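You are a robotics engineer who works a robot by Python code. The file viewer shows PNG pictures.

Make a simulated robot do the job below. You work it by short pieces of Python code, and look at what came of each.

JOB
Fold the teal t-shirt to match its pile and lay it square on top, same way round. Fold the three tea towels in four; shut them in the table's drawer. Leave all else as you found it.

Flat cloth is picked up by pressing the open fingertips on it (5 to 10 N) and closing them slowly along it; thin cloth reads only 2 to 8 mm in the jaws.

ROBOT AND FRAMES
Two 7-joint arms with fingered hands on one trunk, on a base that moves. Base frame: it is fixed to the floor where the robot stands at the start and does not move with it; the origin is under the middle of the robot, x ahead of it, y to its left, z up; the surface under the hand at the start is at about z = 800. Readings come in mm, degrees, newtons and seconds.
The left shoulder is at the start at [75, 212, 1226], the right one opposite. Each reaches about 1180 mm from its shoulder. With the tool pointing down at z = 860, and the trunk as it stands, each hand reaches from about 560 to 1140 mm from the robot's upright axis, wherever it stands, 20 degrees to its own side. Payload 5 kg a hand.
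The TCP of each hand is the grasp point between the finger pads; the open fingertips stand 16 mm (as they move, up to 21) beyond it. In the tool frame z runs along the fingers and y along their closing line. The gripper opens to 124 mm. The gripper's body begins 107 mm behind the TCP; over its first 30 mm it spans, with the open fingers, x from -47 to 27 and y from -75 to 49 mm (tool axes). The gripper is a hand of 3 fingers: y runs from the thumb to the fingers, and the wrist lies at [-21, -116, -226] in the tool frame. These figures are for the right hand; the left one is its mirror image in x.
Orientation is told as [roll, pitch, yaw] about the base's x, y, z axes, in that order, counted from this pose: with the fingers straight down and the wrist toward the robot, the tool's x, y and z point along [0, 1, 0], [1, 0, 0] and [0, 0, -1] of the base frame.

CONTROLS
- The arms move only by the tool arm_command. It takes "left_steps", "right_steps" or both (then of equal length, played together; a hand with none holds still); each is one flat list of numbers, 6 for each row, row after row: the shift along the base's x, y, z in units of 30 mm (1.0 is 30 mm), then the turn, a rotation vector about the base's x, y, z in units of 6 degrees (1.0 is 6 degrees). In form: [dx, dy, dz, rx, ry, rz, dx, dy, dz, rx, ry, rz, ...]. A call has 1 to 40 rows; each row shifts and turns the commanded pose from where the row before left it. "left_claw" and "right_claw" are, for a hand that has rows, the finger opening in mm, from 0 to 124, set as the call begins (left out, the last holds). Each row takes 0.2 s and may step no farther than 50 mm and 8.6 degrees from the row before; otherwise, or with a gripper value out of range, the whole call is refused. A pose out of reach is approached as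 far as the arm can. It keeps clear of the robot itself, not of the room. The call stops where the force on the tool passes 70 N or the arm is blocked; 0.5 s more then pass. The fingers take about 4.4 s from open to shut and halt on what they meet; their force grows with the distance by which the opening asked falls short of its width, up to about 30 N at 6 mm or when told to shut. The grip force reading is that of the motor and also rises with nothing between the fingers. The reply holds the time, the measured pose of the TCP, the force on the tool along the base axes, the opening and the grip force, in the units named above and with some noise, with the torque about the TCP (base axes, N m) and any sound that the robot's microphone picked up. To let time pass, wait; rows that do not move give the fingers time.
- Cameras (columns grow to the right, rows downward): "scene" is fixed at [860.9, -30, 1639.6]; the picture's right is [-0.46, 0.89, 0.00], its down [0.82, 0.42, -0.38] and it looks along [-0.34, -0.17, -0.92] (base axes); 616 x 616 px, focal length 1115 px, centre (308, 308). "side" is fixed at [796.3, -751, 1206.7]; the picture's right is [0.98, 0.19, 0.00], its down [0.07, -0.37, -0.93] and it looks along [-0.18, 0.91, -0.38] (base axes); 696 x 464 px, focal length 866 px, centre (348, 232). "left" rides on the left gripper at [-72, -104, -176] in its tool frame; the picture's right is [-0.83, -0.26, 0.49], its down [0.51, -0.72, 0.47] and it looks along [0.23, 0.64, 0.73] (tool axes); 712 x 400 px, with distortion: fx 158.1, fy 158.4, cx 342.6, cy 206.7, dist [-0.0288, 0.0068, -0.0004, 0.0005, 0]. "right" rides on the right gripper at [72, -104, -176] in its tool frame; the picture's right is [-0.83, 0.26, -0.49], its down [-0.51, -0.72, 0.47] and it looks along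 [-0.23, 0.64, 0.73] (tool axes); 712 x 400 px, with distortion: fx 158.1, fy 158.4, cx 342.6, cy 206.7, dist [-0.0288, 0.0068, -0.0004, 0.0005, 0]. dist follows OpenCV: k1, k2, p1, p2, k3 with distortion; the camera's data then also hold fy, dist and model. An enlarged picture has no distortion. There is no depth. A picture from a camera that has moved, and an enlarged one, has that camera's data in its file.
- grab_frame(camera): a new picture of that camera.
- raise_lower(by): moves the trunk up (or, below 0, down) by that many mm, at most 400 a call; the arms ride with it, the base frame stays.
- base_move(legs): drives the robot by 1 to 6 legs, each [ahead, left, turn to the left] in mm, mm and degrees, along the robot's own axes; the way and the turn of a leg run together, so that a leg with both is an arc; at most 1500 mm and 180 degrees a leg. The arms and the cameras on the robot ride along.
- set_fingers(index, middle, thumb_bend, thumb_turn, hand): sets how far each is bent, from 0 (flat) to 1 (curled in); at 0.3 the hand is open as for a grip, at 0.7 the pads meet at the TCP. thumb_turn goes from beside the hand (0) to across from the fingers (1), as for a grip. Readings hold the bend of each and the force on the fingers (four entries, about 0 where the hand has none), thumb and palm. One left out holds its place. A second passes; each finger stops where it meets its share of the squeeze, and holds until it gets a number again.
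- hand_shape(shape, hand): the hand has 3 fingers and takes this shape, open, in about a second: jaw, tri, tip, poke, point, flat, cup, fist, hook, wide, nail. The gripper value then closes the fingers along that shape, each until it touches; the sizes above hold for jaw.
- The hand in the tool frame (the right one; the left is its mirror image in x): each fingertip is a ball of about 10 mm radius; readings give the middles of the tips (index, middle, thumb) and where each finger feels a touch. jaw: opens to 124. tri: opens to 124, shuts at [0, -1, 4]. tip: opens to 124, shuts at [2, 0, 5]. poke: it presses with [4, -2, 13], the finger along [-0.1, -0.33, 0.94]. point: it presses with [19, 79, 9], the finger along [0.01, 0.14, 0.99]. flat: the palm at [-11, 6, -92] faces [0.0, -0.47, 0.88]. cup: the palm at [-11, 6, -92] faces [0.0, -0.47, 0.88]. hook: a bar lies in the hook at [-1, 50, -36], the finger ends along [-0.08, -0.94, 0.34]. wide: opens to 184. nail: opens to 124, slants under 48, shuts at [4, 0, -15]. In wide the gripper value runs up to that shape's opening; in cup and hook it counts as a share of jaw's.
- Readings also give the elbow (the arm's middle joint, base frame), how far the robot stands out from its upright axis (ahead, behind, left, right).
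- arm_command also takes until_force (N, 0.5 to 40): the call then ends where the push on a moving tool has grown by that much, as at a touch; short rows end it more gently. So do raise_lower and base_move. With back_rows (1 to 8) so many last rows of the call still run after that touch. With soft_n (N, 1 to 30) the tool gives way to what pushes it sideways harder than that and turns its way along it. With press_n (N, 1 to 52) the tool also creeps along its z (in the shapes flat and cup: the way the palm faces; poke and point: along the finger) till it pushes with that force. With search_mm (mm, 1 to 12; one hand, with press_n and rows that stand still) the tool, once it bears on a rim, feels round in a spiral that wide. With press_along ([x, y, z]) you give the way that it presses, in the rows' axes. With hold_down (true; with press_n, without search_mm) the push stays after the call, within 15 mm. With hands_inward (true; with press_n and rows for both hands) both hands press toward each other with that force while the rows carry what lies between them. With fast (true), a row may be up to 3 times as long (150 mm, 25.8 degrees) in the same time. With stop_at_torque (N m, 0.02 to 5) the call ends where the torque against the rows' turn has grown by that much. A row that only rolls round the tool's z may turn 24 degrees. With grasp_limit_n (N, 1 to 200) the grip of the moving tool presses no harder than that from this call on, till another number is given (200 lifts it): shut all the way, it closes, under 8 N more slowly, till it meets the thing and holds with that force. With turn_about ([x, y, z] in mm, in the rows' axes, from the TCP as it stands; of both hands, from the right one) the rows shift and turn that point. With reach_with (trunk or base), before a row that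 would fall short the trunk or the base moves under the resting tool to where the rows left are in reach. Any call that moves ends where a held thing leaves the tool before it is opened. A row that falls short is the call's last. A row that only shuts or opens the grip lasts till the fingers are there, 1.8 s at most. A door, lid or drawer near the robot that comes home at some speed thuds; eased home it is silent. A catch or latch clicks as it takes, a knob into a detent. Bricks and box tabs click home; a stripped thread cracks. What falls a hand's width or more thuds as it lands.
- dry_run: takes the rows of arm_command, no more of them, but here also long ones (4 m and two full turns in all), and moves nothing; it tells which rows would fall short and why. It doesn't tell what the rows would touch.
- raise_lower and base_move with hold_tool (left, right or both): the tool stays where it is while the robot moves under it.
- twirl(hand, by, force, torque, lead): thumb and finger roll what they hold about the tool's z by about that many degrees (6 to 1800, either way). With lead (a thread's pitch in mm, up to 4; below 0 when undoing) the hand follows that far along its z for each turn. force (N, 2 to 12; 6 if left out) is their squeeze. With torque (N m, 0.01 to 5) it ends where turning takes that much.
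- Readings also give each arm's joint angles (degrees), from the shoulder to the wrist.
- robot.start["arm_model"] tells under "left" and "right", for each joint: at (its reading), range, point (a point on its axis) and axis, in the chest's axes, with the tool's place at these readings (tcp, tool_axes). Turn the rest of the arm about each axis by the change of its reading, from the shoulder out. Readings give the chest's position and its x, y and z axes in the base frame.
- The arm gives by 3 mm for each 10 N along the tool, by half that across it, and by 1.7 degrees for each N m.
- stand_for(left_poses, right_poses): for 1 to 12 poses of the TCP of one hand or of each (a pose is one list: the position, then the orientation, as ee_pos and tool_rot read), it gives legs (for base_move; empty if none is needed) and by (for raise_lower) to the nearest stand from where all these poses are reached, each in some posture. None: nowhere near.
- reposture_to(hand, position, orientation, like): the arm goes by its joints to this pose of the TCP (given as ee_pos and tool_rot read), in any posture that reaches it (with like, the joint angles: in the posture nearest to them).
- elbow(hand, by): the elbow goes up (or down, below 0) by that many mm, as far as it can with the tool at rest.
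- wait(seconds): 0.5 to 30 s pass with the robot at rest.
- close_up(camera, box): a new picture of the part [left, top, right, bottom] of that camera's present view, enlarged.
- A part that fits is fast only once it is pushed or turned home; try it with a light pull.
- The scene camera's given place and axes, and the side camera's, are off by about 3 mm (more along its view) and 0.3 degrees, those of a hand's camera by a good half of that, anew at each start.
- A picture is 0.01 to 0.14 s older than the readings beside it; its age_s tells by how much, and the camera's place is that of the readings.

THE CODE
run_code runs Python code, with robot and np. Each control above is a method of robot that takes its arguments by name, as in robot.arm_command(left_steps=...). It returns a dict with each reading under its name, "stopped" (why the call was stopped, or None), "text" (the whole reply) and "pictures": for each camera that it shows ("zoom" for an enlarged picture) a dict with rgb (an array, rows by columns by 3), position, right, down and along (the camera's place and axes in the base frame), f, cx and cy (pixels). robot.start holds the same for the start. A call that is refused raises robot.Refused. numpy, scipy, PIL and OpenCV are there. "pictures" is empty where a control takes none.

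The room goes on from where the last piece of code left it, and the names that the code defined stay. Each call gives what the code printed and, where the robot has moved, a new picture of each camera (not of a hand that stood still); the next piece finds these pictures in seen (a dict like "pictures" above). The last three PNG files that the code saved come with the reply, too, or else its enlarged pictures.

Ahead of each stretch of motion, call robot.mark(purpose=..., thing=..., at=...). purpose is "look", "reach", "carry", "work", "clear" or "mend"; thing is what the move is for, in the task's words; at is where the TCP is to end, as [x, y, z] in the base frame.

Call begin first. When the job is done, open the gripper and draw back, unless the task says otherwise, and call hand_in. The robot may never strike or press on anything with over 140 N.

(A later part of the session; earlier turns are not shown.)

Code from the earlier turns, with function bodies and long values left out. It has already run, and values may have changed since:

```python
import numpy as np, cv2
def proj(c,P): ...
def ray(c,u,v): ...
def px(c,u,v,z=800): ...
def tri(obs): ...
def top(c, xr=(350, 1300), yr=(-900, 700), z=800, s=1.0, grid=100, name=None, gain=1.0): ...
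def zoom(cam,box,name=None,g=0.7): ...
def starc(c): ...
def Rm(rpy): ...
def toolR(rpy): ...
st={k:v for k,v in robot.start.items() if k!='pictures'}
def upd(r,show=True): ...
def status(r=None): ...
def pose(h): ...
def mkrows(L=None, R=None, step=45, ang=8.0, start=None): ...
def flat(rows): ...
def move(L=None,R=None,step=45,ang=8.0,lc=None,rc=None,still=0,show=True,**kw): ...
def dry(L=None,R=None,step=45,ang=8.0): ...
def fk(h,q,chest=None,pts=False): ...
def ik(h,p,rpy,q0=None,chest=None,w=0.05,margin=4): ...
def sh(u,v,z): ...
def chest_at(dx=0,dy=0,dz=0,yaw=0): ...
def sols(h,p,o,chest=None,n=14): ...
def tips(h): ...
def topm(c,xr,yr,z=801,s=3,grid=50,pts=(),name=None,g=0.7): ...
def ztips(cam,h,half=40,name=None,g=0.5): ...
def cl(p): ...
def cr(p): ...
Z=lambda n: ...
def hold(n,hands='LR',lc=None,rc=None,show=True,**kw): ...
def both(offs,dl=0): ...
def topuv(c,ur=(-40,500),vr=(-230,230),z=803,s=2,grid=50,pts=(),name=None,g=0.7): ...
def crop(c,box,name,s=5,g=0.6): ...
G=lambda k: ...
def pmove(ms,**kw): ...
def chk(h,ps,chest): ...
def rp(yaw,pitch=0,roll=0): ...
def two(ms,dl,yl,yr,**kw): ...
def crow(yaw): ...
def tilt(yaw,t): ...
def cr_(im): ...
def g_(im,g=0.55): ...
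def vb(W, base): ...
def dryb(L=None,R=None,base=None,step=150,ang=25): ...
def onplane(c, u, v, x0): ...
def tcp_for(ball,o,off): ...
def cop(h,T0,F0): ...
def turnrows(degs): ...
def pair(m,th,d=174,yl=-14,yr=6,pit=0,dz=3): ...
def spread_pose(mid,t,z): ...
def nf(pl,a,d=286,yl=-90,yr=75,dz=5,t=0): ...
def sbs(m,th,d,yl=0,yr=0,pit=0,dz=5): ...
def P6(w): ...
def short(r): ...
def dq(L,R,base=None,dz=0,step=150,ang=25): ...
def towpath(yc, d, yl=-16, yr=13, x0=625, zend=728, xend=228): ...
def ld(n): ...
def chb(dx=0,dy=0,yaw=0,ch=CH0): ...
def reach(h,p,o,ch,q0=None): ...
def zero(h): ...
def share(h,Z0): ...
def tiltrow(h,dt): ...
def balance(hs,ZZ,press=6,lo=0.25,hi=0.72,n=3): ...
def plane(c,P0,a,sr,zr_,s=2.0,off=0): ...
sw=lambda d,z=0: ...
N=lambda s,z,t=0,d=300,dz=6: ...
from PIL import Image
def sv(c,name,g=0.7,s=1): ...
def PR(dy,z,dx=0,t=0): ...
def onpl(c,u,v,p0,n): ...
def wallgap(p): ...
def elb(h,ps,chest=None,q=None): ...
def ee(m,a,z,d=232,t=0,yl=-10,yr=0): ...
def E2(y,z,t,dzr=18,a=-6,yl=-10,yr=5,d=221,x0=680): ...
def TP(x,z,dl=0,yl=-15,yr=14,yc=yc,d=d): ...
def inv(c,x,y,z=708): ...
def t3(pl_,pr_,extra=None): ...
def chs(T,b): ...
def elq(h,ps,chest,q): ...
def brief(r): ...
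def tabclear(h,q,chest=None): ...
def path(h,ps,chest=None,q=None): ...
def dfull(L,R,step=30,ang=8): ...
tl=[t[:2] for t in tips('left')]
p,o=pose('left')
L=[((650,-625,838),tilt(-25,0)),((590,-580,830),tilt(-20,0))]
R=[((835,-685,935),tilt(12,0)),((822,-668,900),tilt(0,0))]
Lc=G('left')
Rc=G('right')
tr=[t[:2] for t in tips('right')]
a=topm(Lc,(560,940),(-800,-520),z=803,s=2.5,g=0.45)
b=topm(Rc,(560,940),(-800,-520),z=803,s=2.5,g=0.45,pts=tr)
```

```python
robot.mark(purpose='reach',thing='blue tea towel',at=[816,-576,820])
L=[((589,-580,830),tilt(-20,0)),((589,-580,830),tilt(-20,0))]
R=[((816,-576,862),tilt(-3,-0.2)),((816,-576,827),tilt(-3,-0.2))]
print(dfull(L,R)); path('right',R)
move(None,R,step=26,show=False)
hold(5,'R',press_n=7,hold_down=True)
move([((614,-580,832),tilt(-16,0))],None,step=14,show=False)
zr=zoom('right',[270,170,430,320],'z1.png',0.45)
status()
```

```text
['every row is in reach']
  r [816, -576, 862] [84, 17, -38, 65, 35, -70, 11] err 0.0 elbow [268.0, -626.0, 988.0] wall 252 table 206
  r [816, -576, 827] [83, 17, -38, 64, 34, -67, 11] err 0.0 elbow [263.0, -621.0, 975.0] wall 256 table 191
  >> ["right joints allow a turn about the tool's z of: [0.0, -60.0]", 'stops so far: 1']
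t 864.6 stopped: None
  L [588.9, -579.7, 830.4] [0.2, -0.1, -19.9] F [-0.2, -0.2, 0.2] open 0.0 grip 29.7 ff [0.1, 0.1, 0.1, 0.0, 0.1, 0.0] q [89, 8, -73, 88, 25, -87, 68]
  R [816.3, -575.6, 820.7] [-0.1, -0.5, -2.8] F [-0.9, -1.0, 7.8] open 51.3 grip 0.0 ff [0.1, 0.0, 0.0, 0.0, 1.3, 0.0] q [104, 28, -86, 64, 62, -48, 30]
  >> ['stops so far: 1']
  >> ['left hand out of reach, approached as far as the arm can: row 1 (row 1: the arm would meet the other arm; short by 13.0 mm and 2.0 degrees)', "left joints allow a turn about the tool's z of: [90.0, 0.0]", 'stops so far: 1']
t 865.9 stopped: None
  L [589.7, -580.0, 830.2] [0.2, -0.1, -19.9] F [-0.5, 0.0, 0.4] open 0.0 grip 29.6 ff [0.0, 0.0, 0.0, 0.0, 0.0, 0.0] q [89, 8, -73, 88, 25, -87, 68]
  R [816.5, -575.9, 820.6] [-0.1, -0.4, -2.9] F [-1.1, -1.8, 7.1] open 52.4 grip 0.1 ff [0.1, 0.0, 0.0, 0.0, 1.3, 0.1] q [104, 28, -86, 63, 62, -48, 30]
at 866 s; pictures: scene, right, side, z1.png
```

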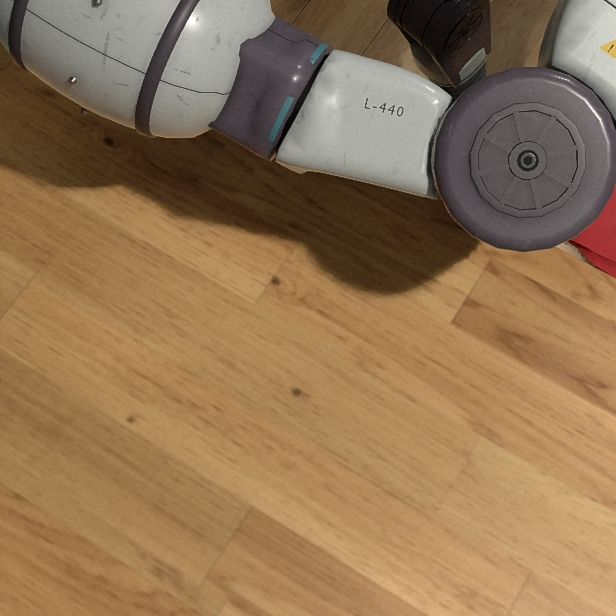

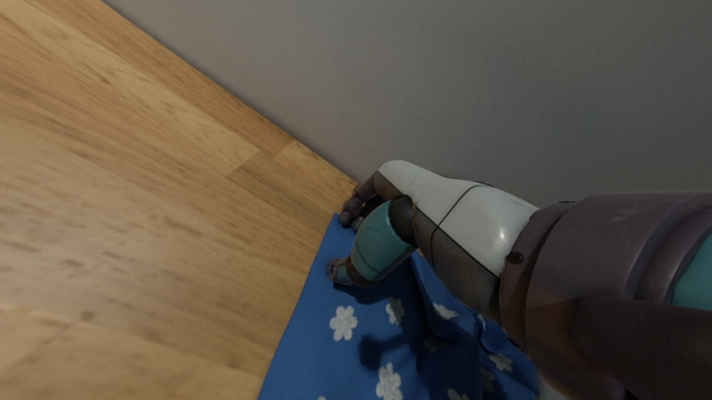

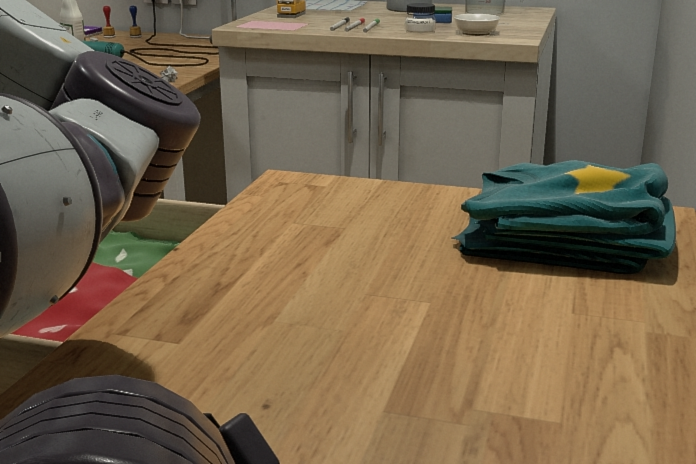

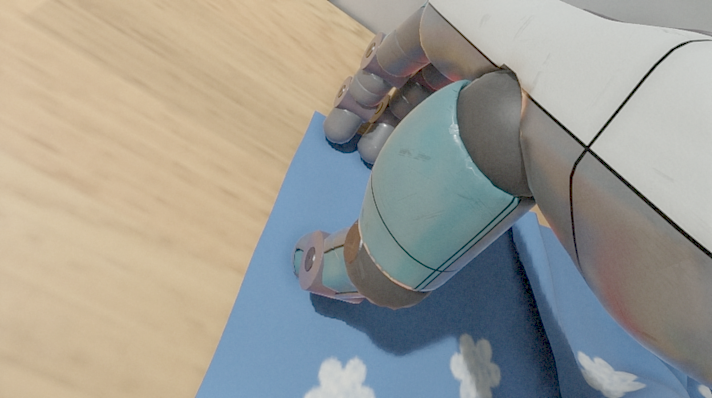

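```python
for p,y in [((608,-575,832),-32),((610,-570,832),-38),((605,-580,832),-30)]:
    print(p,y,dfull([(p,tilt(y,0))],None,step=10))
def E3(m,a,z,t,d=225,yl=-18,yr=5,dzr=0):
    l,r=ee(m,a,z,d=d,t=t,yl=yl,yr=yr); return l,(r[0]+[0,0,dzr],r[1])
W=[E3((708,-570),-1,900,-1,yl=-28,yr=0),E3((705,-520),-5,1080,-8,yl=-25),E3((700,-470),-10,1315,-19,yl=-20,yr=10)]
print(dfull([w[0] for w in W],[w[1] for w in W],step=40)); path('right',[w[1] for w in W]); path('left',[w[0] for w in W])
```

```text
(608, -575, 832) -32 ['every row is in reach']
(610, -570, 832) -38 ['every row is in reach']
(605, -580, 832) -30 ['every row is in reach']
['every row is in reach']
  r [820, -572, 906] [109, 29, -84, 66, 66, -53, 27] err 0.0 elbow [274.0, -710.0, 1153.0] wall 169 table 329
  r [817, -530, 1086] [118, 31, -81, 76, 65, -59, 33] err 0.0 elbow [268.0, -724.0, 1227.0] wall 155 table 434
  r [811, -490, 1320] [131, 29, -75, 77, 66, -65, 35] err 0.0 elbow [269.0, -707.0, 1325.0] wall 172 table 527
  l [596, -568, 900] [93, 11, -70, 93, 32, -86, 59] err 0.0 elbow [479.0, -59.0, 1027.0] wall 836 table 227
  l [593, -510, 1080] [101, 17, -62, 106, 38, -95, 58] err 0.0 elbow [510.0, -17.0, 1103.0] wall 881 table 303
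  l [589, -450, 1315] [116, 20, -52, 109, 45, -102, 54] err 0.0 elbow [527.0, 4.0, 1225.0] wall 903 table 425
at 866 s; pictures: scene, side
```

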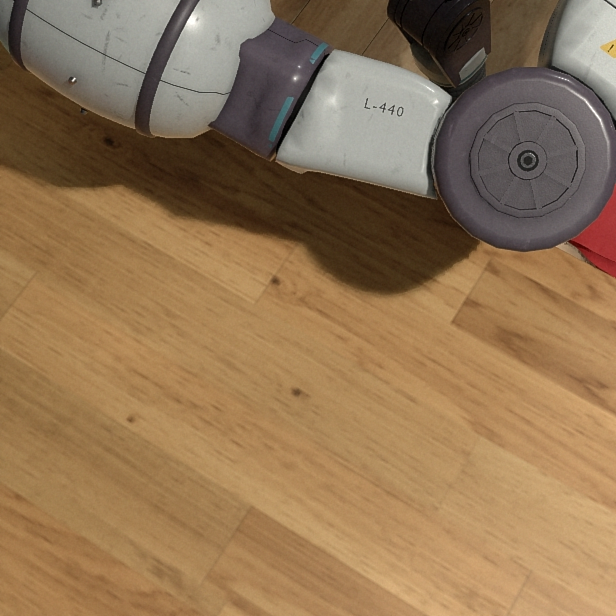

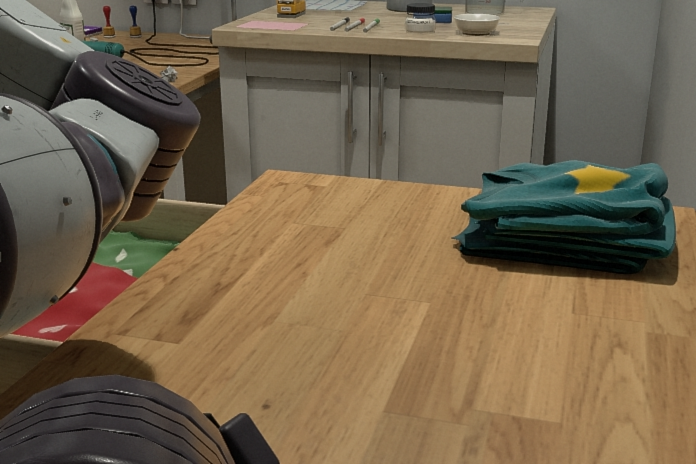

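```python
move([((608,-575,832),tilt(-32,0))],None,step=12,show=False)
hold(9,'R',rc=0,press_n=7)
print(st['left_fingertips'],st['right_fingertips'])
pl,ol=pose('left'); pr,orr=pose('right')
robot.mark(purpose='work',thing='blue tea towel',at=[589,-450,1315])
L=[((603,-568,895),tilt(-28,-1))]; R=[((817,-573,900),tilt(-1,-1))]
print(dfull(L,R))
move(L,R,step=20)
print(st['left_fingertips'],st['right_fingertips'])
zr=zoom('right',[250,170,450,360],'z1.png',0.45)
```

```text
>> ["left joints allow a turn about the tool's z of: [70.0, 0.0]", 'stops so far: 1']
t 871.2 stopped: None
  L [607.8, -575.1, 832.6] [-0.5, -0.1, -32.0] F [0.3, 0.1, 0.4] open 0.0 grip 30.1 ff [0.1, 0.0, 0.0, 0.1, 0.1, 0.0] q [90, 11, -72, 88, 31, -77, 56]
  R [816.1, -575.4, 820.9] [0.0, -0.1, -2.8] F [-1.6, -0.4, 6.7] open 0.0 grip 30.2 ff [0.0, 0.0, 0.1, 0.1, 0.1, 0.0] q [104, 27, -86, 63, 62, -48, 29]
  >> ['stops so far: 1']
[[-7.8, 5.7, 5.5], [17.3, 0.2, 4.7], [0.7, -12.4, 4.0]] [[8.4, 3.8, 3.8], [-11.5, 4.3, 4.7], [-0.8, -10.7, 3.9]]
['every row is in reach']
t 872.5 stopped: None
  L [603.2, -567.7, 894.3] [0.4, -0.9, -28.2] F [0.8, 0.0, 0.1] open 0.0 grip 30.0 ff [0.0, 0.0, 0.0, 0.0, 0.0, 0.1] q [93, 11, -71, 92, 32, -85, 60]
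  R [815.5, -573.4, 896.2] [-0.1, -1.2, -1.5] F [-2.0, -0.4, 0.0] open 0.0 grip 30.1 ff [0.0, 0.1, 0.0, 0.0, 0.0, 0.0] q [108, 30, -85, 68, 64, -52, 29]
  >> ["left joints allow a turn about the tool's z of: [70.0, 0.0]", "right joints allow a turn about the tool's z of: [20.0, -70.0]", 'stops so far: 1']
[[-7.8, 5.7, 5.5], [17.3, 0.2, 4.7], [0.7, -12.4, 4.0]] [[8.4, 3.8, 3.8], [-11.5, 4.3, 4.7], [-0.8, -10.7, 3.9]]
at 873 s; pictures: scene, right, left, side, z1.png
```

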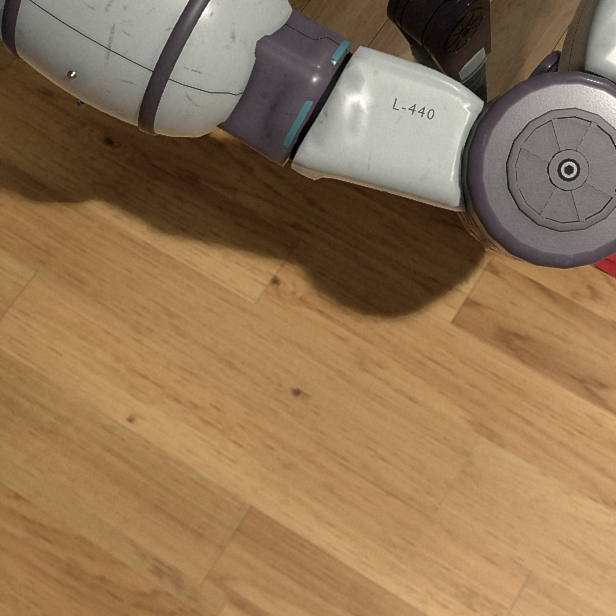

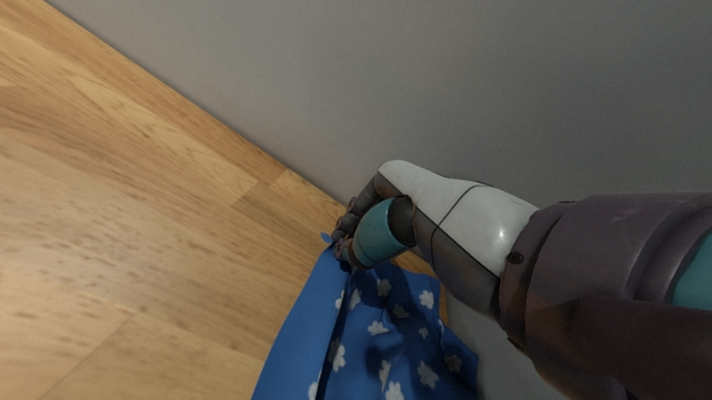

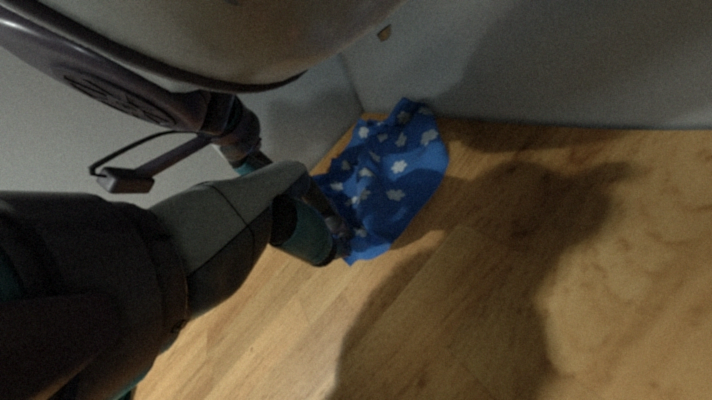

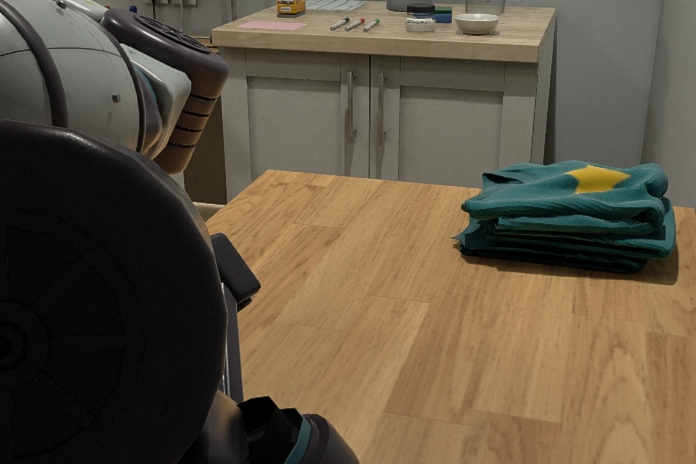

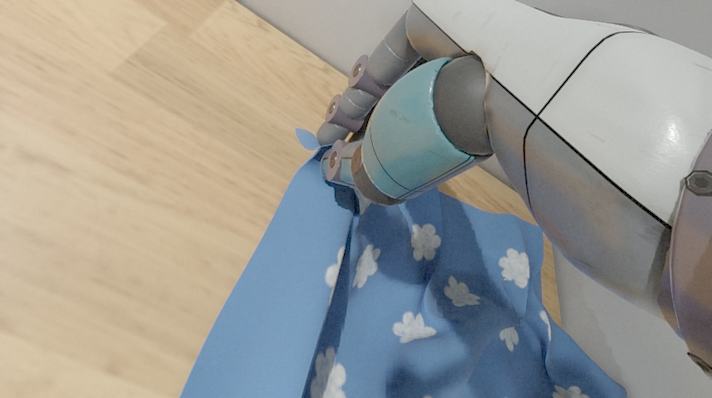

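```python
W=[E3((700,-520),-6,1080,-8,d=211,yl=-22,yr=3),E3((672,-405),-16,1315,-19,d=211,yl=-16,yr=10)]
print(dfull([w[0] for w in W],[w[1] for w in W],step=30)); path('right',[w[1] for w in W]); path('left',[w[0] for w in W])
```

```text
['every row is in reach']
  r [805, -531, 1086] [118, 32, -81, 79, 62, -61, 38] err 0.0 elbow [261.0, -731.0, 1228.0] wall 147 table 436
  r [773, -434, 1320] [132, 28, -77, 86, 59, -73, 49] err 0.0 elbow [272.0, -701.0, 1336.0] wall 178 table 536
  l [595, -509, 1080] [102, 17, -63, 106, 37, -96, 60] err 0.0 elbow [511.0, -19.0, 1107.0] wall 880 table 307
  l [571, -376, 1315] [114, 28, -47, 118, 51, -103, 53] err 0.0 elbow [523.0, 72.0, 1214.0] wall 971 table 414
at 873 s; pictures: scene, side
```

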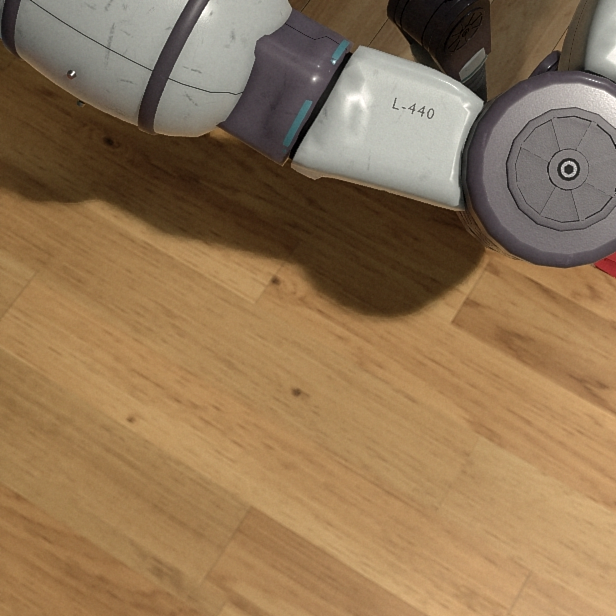

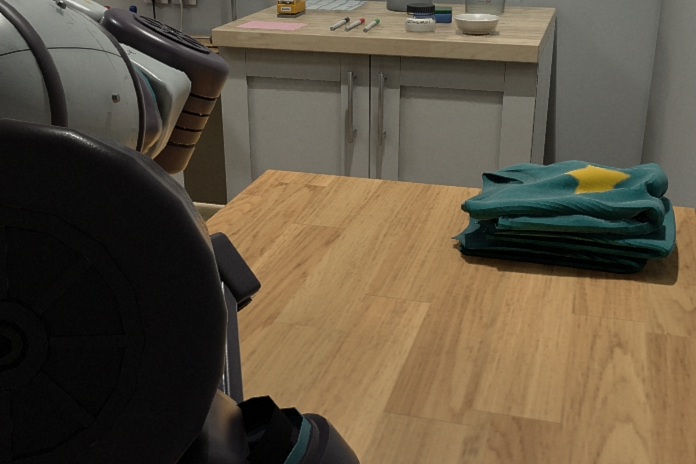

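```python
move([w[0] for w in W],[w[1] for w in W],step=26,still=1)
print(st['left_fingertips'],st['right_fingertips'],wallgap(st['right_elbow']))
D0=G('side'); sv(D0,'d.png')
robot.mark(purpose='carry',thing='blue tea towel',at=[595,-110,1315])
r=upd(robot.base_move(legs=[[-28,93,11.9]])); brief(r)
```

```text
t 877.4 stopped: None
  L [572.4, -377.3, 1314.9] [-0.1, -18.9, -31.7] F [2.6, -1.0, 0.4] open 0.0 grip 30.2 ff [0.0, 0.1, 0.0, 0.0, 0.0, 0.0] q [114, 28, -48, 118, 51, -103, 54]
  R [774.4, -434.3, 1320.7] [0.1, -18.5, -6.0] F [-3.9, 0.4, 0.2] open 0.0 grip 29.6 ff [0.0, 0.0, 0.0, 0.1, 0.0, 0.0] q [133, 27, -77, 86, 60, -73, 49]
  >> ["left joints allow a turn about the tool's z of: [140.0, -60.0]", "right joints allow a turn about the tool's z of: [40.0, -120.0]", 'stops so far: 1']
[[-7.8, 5.7, 5.5], [17.3, 0.2, 4.7], [-0.1, -10.7, 3.9]] [[8.9, 2.6, 4.7], [-11.5, 4.3, 4.7], [-1.4, -12.9, 3.7]] 178.90777427999998
t 879.5 stopped: None
  L [590.9, -140.4, 1315.7] [-0.1, -19.0, -20.0] F [2.7, -0.1, 0.4] open 0.0 grip 30.5 ff [0.0, 0.0, 0.0, 0.0, 0.0, 0.0] q [114, 28, -47, 118, 51, -103, 54]
  R [800.3, -154.9, 1321.7] [0.0, -18.8, 5.7] F [-3.7, -0.2, 0.0] open 0.0 grip 30.8 ff [0.0, 0.1, 0.0, 0.0, 0.0, 0.1] q [133, 28, -77, 86, 60, -73, 50]
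['left_elbow: [453.9, 286.1, 1214.9]', 'right_elbow: [363.9, -519.0, 1337.0]', 'trunk travel left (down, up): [-417.0, 146.0]', 'robot x, y, heading: [-94.2, -71.5, -5.5]', 'stops so far: 1'] gap 368
at 880 s; pictures: scene, right, left, side, d.png
```

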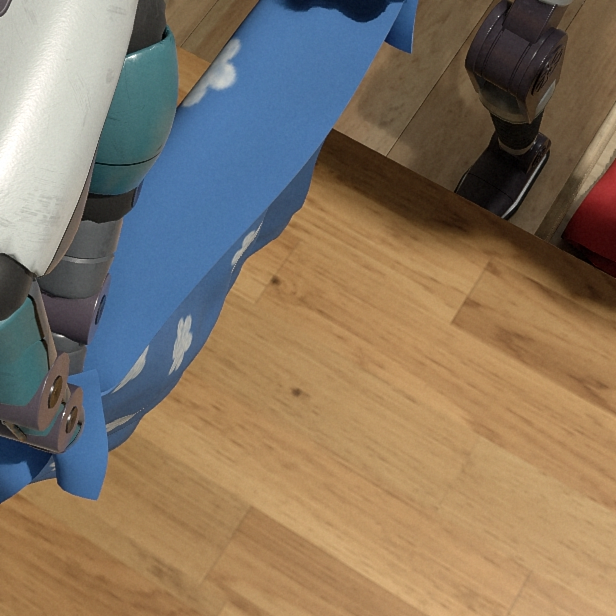

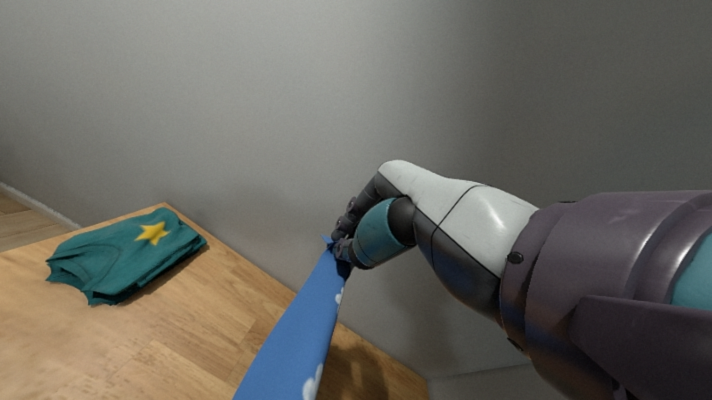

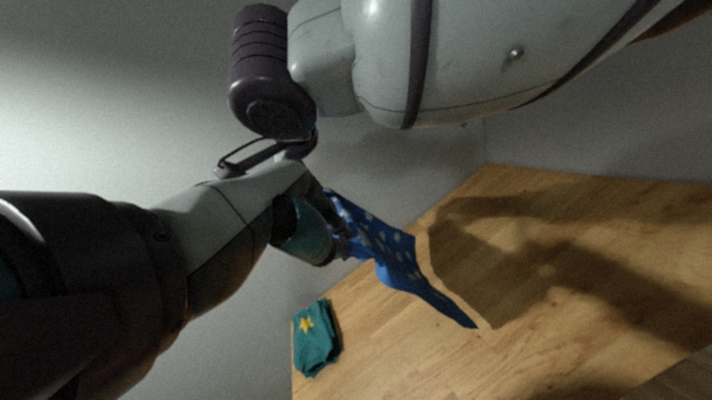

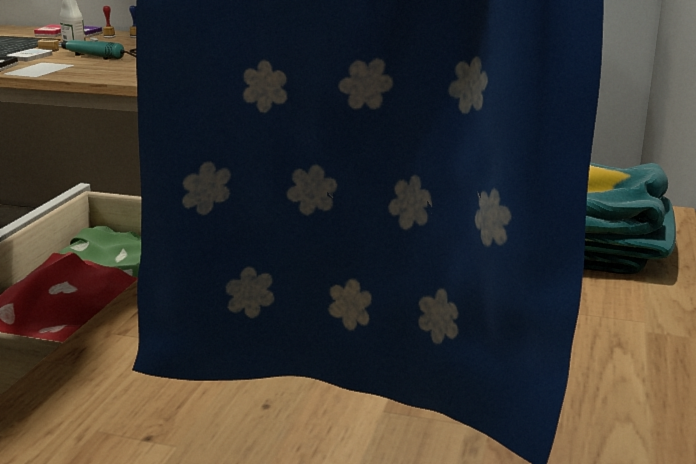

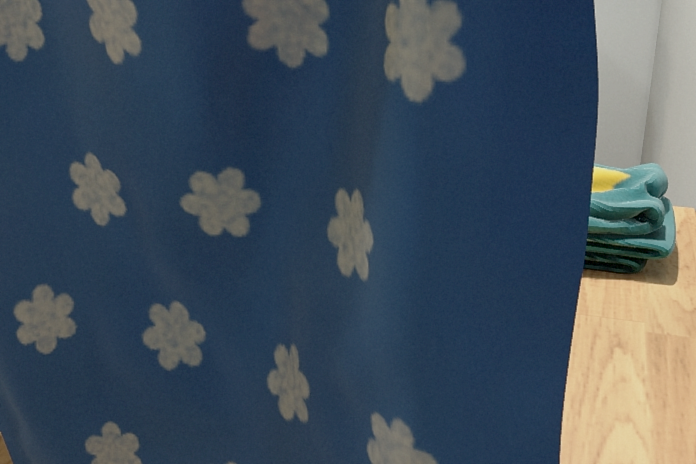

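```python
D=G('side'); Lc=G('left'); S=G('scene')
pl=np.array(st['left_ee_pos']); pr=np.array(st['right_ee_pos'])
n=np.cross(pr-pl,[0,0,1]); n/=np.linalg.norm(n)
zl=zoom('left',[320,170,500,350],'z2.png',0.4); sv(D,'d.png',0.5,1.3)
for uv in [(133,370),(200,380),(300,377),(400,400),(480,425),(548,465),(250,293),(350,304),(438,316),(206,188),(312,188),(410,202),(492,217)]:
    print(uv,onpl(D,*uv,pl,n))
print(tri([(D,133,370),(Lc,477,327)]),tri([(D,548,465),(Lc,415,237)]))
```

```text
(133, 370) [ 479.4 -132.7  799.7]
(200, 380) [ 543.9 -137.1  799.8]
(300, 377) [ 635.9 -143.5  817.8]
(400, 400) [ 721.6 -149.5  809.7]
(480, 425) [ 787.6 -154.   797.3]
(548, 465) [ 843.7 -157.9  769.3]
(250, 293) [ 594.5 -140.7  891. ]
(350, 304) [ 679.2 -146.5  892.2]
(438, 316) [ 749.8 -151.4  891.2]
(206, 188) [ 561.6 -138.4  979.1]
(312, 188) [ 649.2 -144.4  987.2]
(410, 202) [ 725.2 -149.7  983.1]
(492, 217) [ 786.  -153.9  977.4]
(array([ 535.3, -238.9,  870.2]), [1.3, 1.3]) (array([ 827.2, -339. ,  901. ]), [2.5, 2.5])
at 883 s; pictures: z2.png, d.png
```

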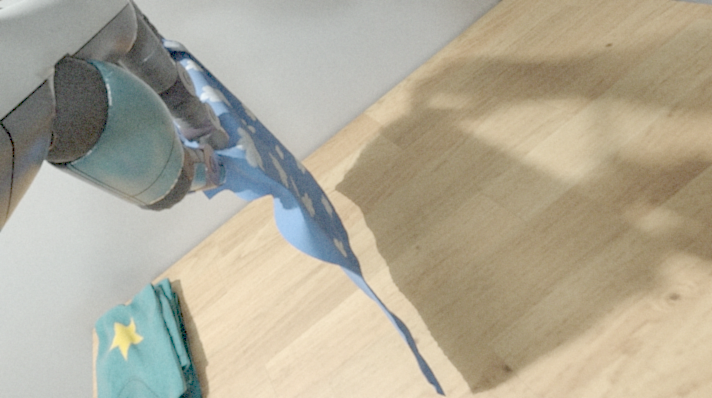

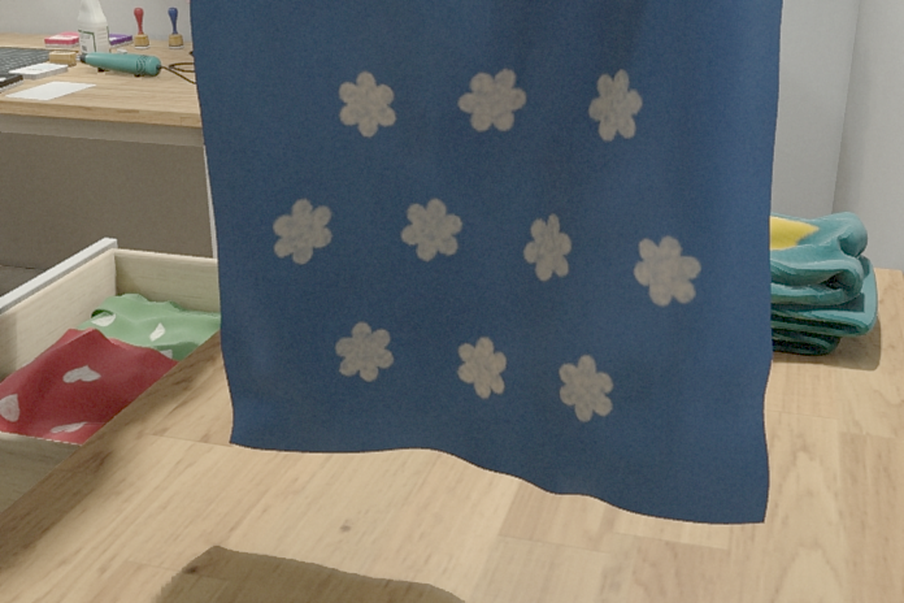

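```python
def E4(y,z,t,dzr=0,a=-4,yl=-14,yr=6,d=208,x0=690):
    l,r=ee((x0+0.07*(y+60),y),a,z,d=d,t=t,yl=yl,yr=yr)
    return l,(r[0]+[0,0,dzr],r[1])
Wa=[E4(0,1305,-19,yl=-15,yr=9)]
Wb=[E4(-12,1240,-17,yl=-15,yr=8),E4(-150,1195,-14),E4(-340,1015,-6,yl=-13,yr=4),E4(-410,1008,-6,yl=-14,yr=3)]
W=Wa+Wb
print(dfull([w[0] for w in W],[w[1] for w in W],step=50)); path('right',[w[1] for w in W]); path('left',[w[0] for w in W])
```

```text
['every row is in reach']
  r [798, -7, 1310] [134, 14, -79, 80, 55, -76, 58] err 0.0 elbow [404.0, -409.0, 1353.0] wall 481 table 524
  r [797, -19, 1246] [130, 16, -81, 84, 53, -75, 61] err 0.0 elbow [407.0, -426.0, 1322.0] wall 465 table 503
  r [787, -157, 1200] [127, 29, -81, 92, 55, -73, 58] err 0.0 elbow [366.0, -532.0, 1291.0] wall 355 table 485
  r [774, -347, 1020] [116, 46, -85, 94, 57, -62, 49] err 0.0 elbow [285.0, -639.0, 1211.0] wall 241 table 415
  r [769, -417, 1014] [115, 51, -85, 93, 60, -59, 44] err 0.0 elbow [252.0, -667.0, 1208.0] wall 210 table 412
  l [590, 7, 1305] [108, 44, -38, 124, 59, -99, 46] err 0.0 elbow [388.0, 413.0, 1182.0] wall 1297 table 388
  l [590, -5, 1240] [102, 45, -41, 127, 55, -97, 48] err 0.0 elbow [379.0, 418.0, 1148.0] wall 1302 table 356
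  l [580, -143, 1195] [105, 29, -52, 123, 46, -103, 58] err 0.0 elbow [443.0, 298.0, 1141.0] wall 1189 table 341
  l [567, -333, 1015] [97, 10, -68, 108, 32, -100, 67] err 0.0 elbow [452.0, 140.0, 1064.0] wall 1032 table 264
  l [562, -403, 1008] [98, 2, -70, 100, 30, -98, 67] err 0.0 elbow [450.0, 77.0, 1069.0] wall 969 table 269
at 885 s; pictures: scene, side
```

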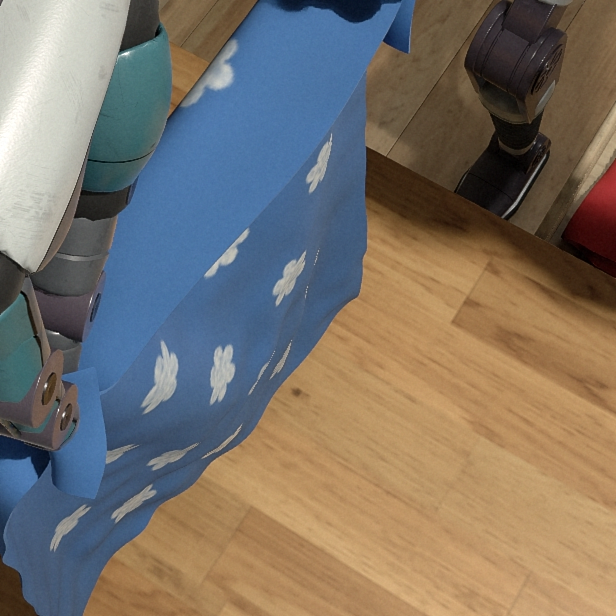

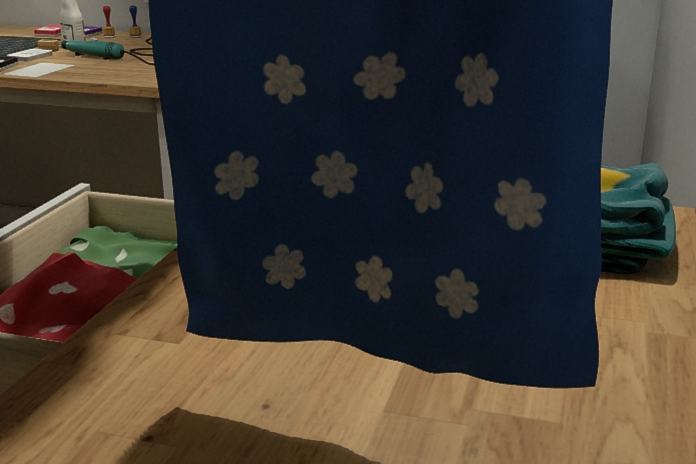

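```python
robot.mark(purpose='work',thing='blue tea towel',at=Wb[-1][0][0].round().tolist())
move([w[0] for w in Wa],[w[1] for w in Wa],step=13,still=3,show=False)
move([w[0] for w in Wb],[w[1] for w in Wb],step=[14,20,20,16],still=1)
print(wallgap(st['right_elbow']))
S=G('scene'); Lc=G('left'); Rc=G('right')
a=topm(S,(460,900),(-480,-40),s=1.8,g=0.55)
c=topm(Rc,(460,900),(-480,-40),s=1.8,g=0.55)
Image.fromarray(np.hstack([a,c])).save('lr.png')
```

```text
>> ["left joints allow a turn about the tool's z of: [140.0, -70.0]", "right joints allow a turn about the tool's z of: [40.0, -110.0]", 'stops so far: 1']
t 896.4 stopped: None
  L [560.9, -402.9, 1007.4] [-0.1, -5.8, -18.1] F [0.0, -0.2, 0.6] open 0.0 grip 29.9 ff [0.0, 0.0, 0.1, 0.0, 0.1, 0.0] q [101, 4, -73, 101, 33, -96, 70]
  R [769.4, -417.0, 1013.3] [-0.2, -6.3, -0.8] F [-1.1, -0.6, 0.2] open 0.0 grip 30.3 ff [0.0, 0.0, 0.0, 0.1, 0.0, 0.0] q [115, 51, -85, 93, 59, -59, 45]
  >> ["left joints allow a turn about the tool's z of: [90.0, -20.0]", "right joints allow a turn about the tool's z of: [150.0, -120.0]", 'stops so far: 1']
208.95292221000003
at 897 s; pictures: scene, right, left, side, lr.png
```

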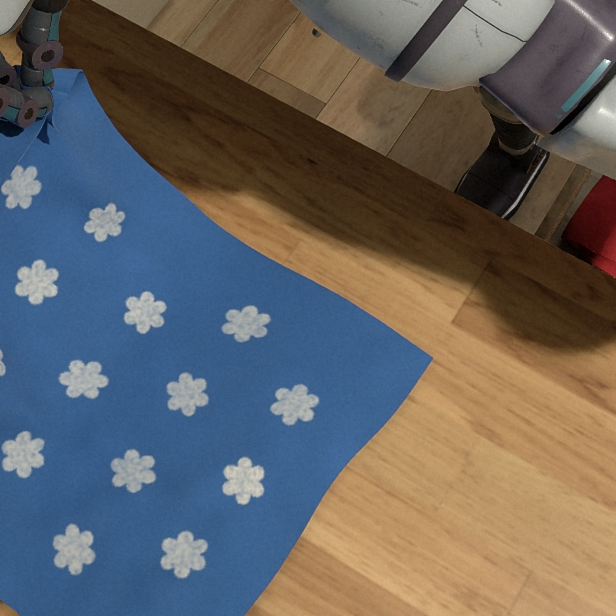

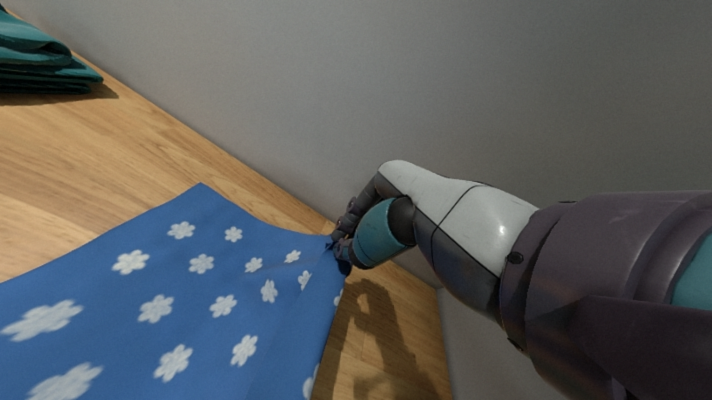

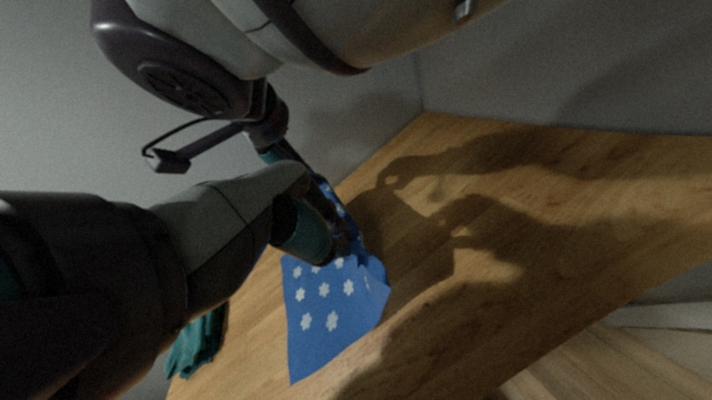

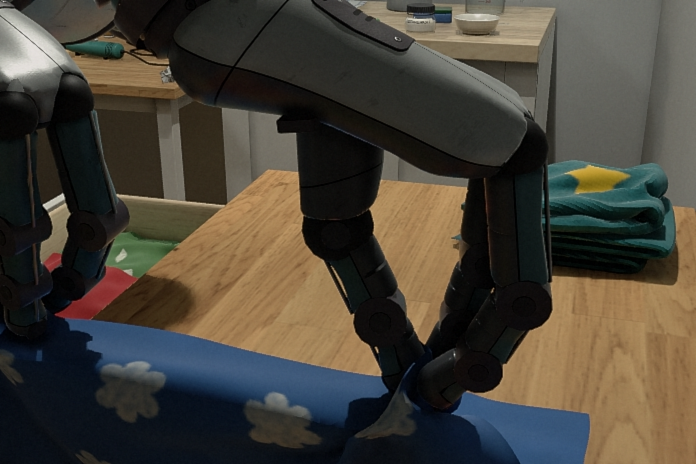

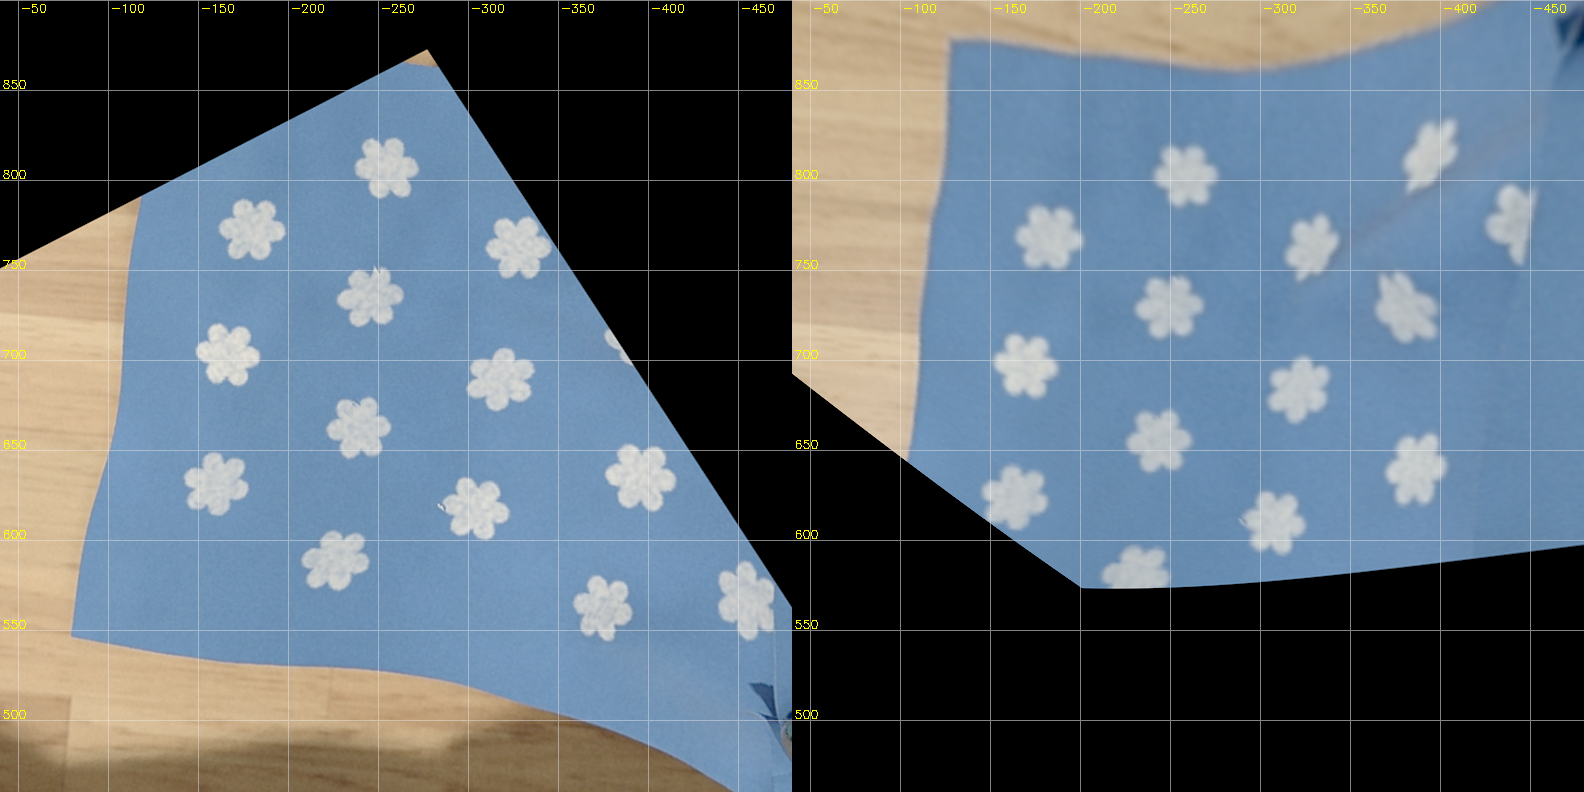

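```python
u=np.array([0.125,0.992,0])
fL=np.array([568,-349,0.]); fR=np.array([775,-372,0.])
K=[(-5,185,-5),(74,153,-3),(128,97,-1),(156,60,0),(178,42,0)]
L=[(fL+u*a*1.096+[0,0,805+h*1.096],tilt(y,t)) for (a,h,t),y in zip(K,(-20,-19,-17,-15,-14))]
R=[(fR+u*a*1.125+[0,0,810.5+h*1.125],tilt(y,t)) for (a,h,t),y in zip(K,(-2,-3,-4,-5,-5))]
print([round(float(np.linalg.norm(np.array(l[0])-r[0]+[0,0,5.5])),1) for l,r in zip(L,R)], np.round(L[-1][0]),np.round(R[-1][0]))
print(dfull(L,R,step=40))
robot.mark(purpose='work',thing='blue tea towel',at=[593,-148,833])
move(L,R,step=18,still=2)
S=G('scene'); Lc=G('left'); Rc=G('right')
a=topm(S,(460,900),(-440,-40),s=1.8,g=0.55)
c=topm(Lc,(460,900),(-440,-40),s=1.8,g=0.5)
Image.fromarray(np.hstack([a,c])).save('lr.png')
zr=zoom('right',[200,170,500,400],'z1.png',0.45)
```

```text
[208.3, 208.4, 208.4, 208.4, 208.4] [ 592. -155.  851.] [ 800. -173.  858.]
['every row is in reach']
t 901.5 stopped: None
  L [592.5, -155.2, 850.9] [0.1, -0.1, -13.9] F [-0.3, 0.0, 0.6] open 0.0 grip 30.1 ff [0.0, 0.1, 0.0, 0.1, 0.0, 0.0] q [88, 32, -73, 114, 32, -85, 66]
  R [799.5, -173.6, 857.8] [-0.1, -0.2, -5.2] F [-1.0, -0.8, 0.3] open 0.0 grip 30.2 ff [0.0, 0.1, 0.1, 0.1, 0.1, 0.0] q [108, 25, -90, 82, 47, -65, 66]
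  >> ["left joints allow a turn about the tool's z of: [90.0, -40.0]", "right joints allow a turn about the tool's z of: [110.0, -120.0]", 'stops so far: 1']
at 902 s; pictures: scene, right, left, side, lr.png, z1.png
```

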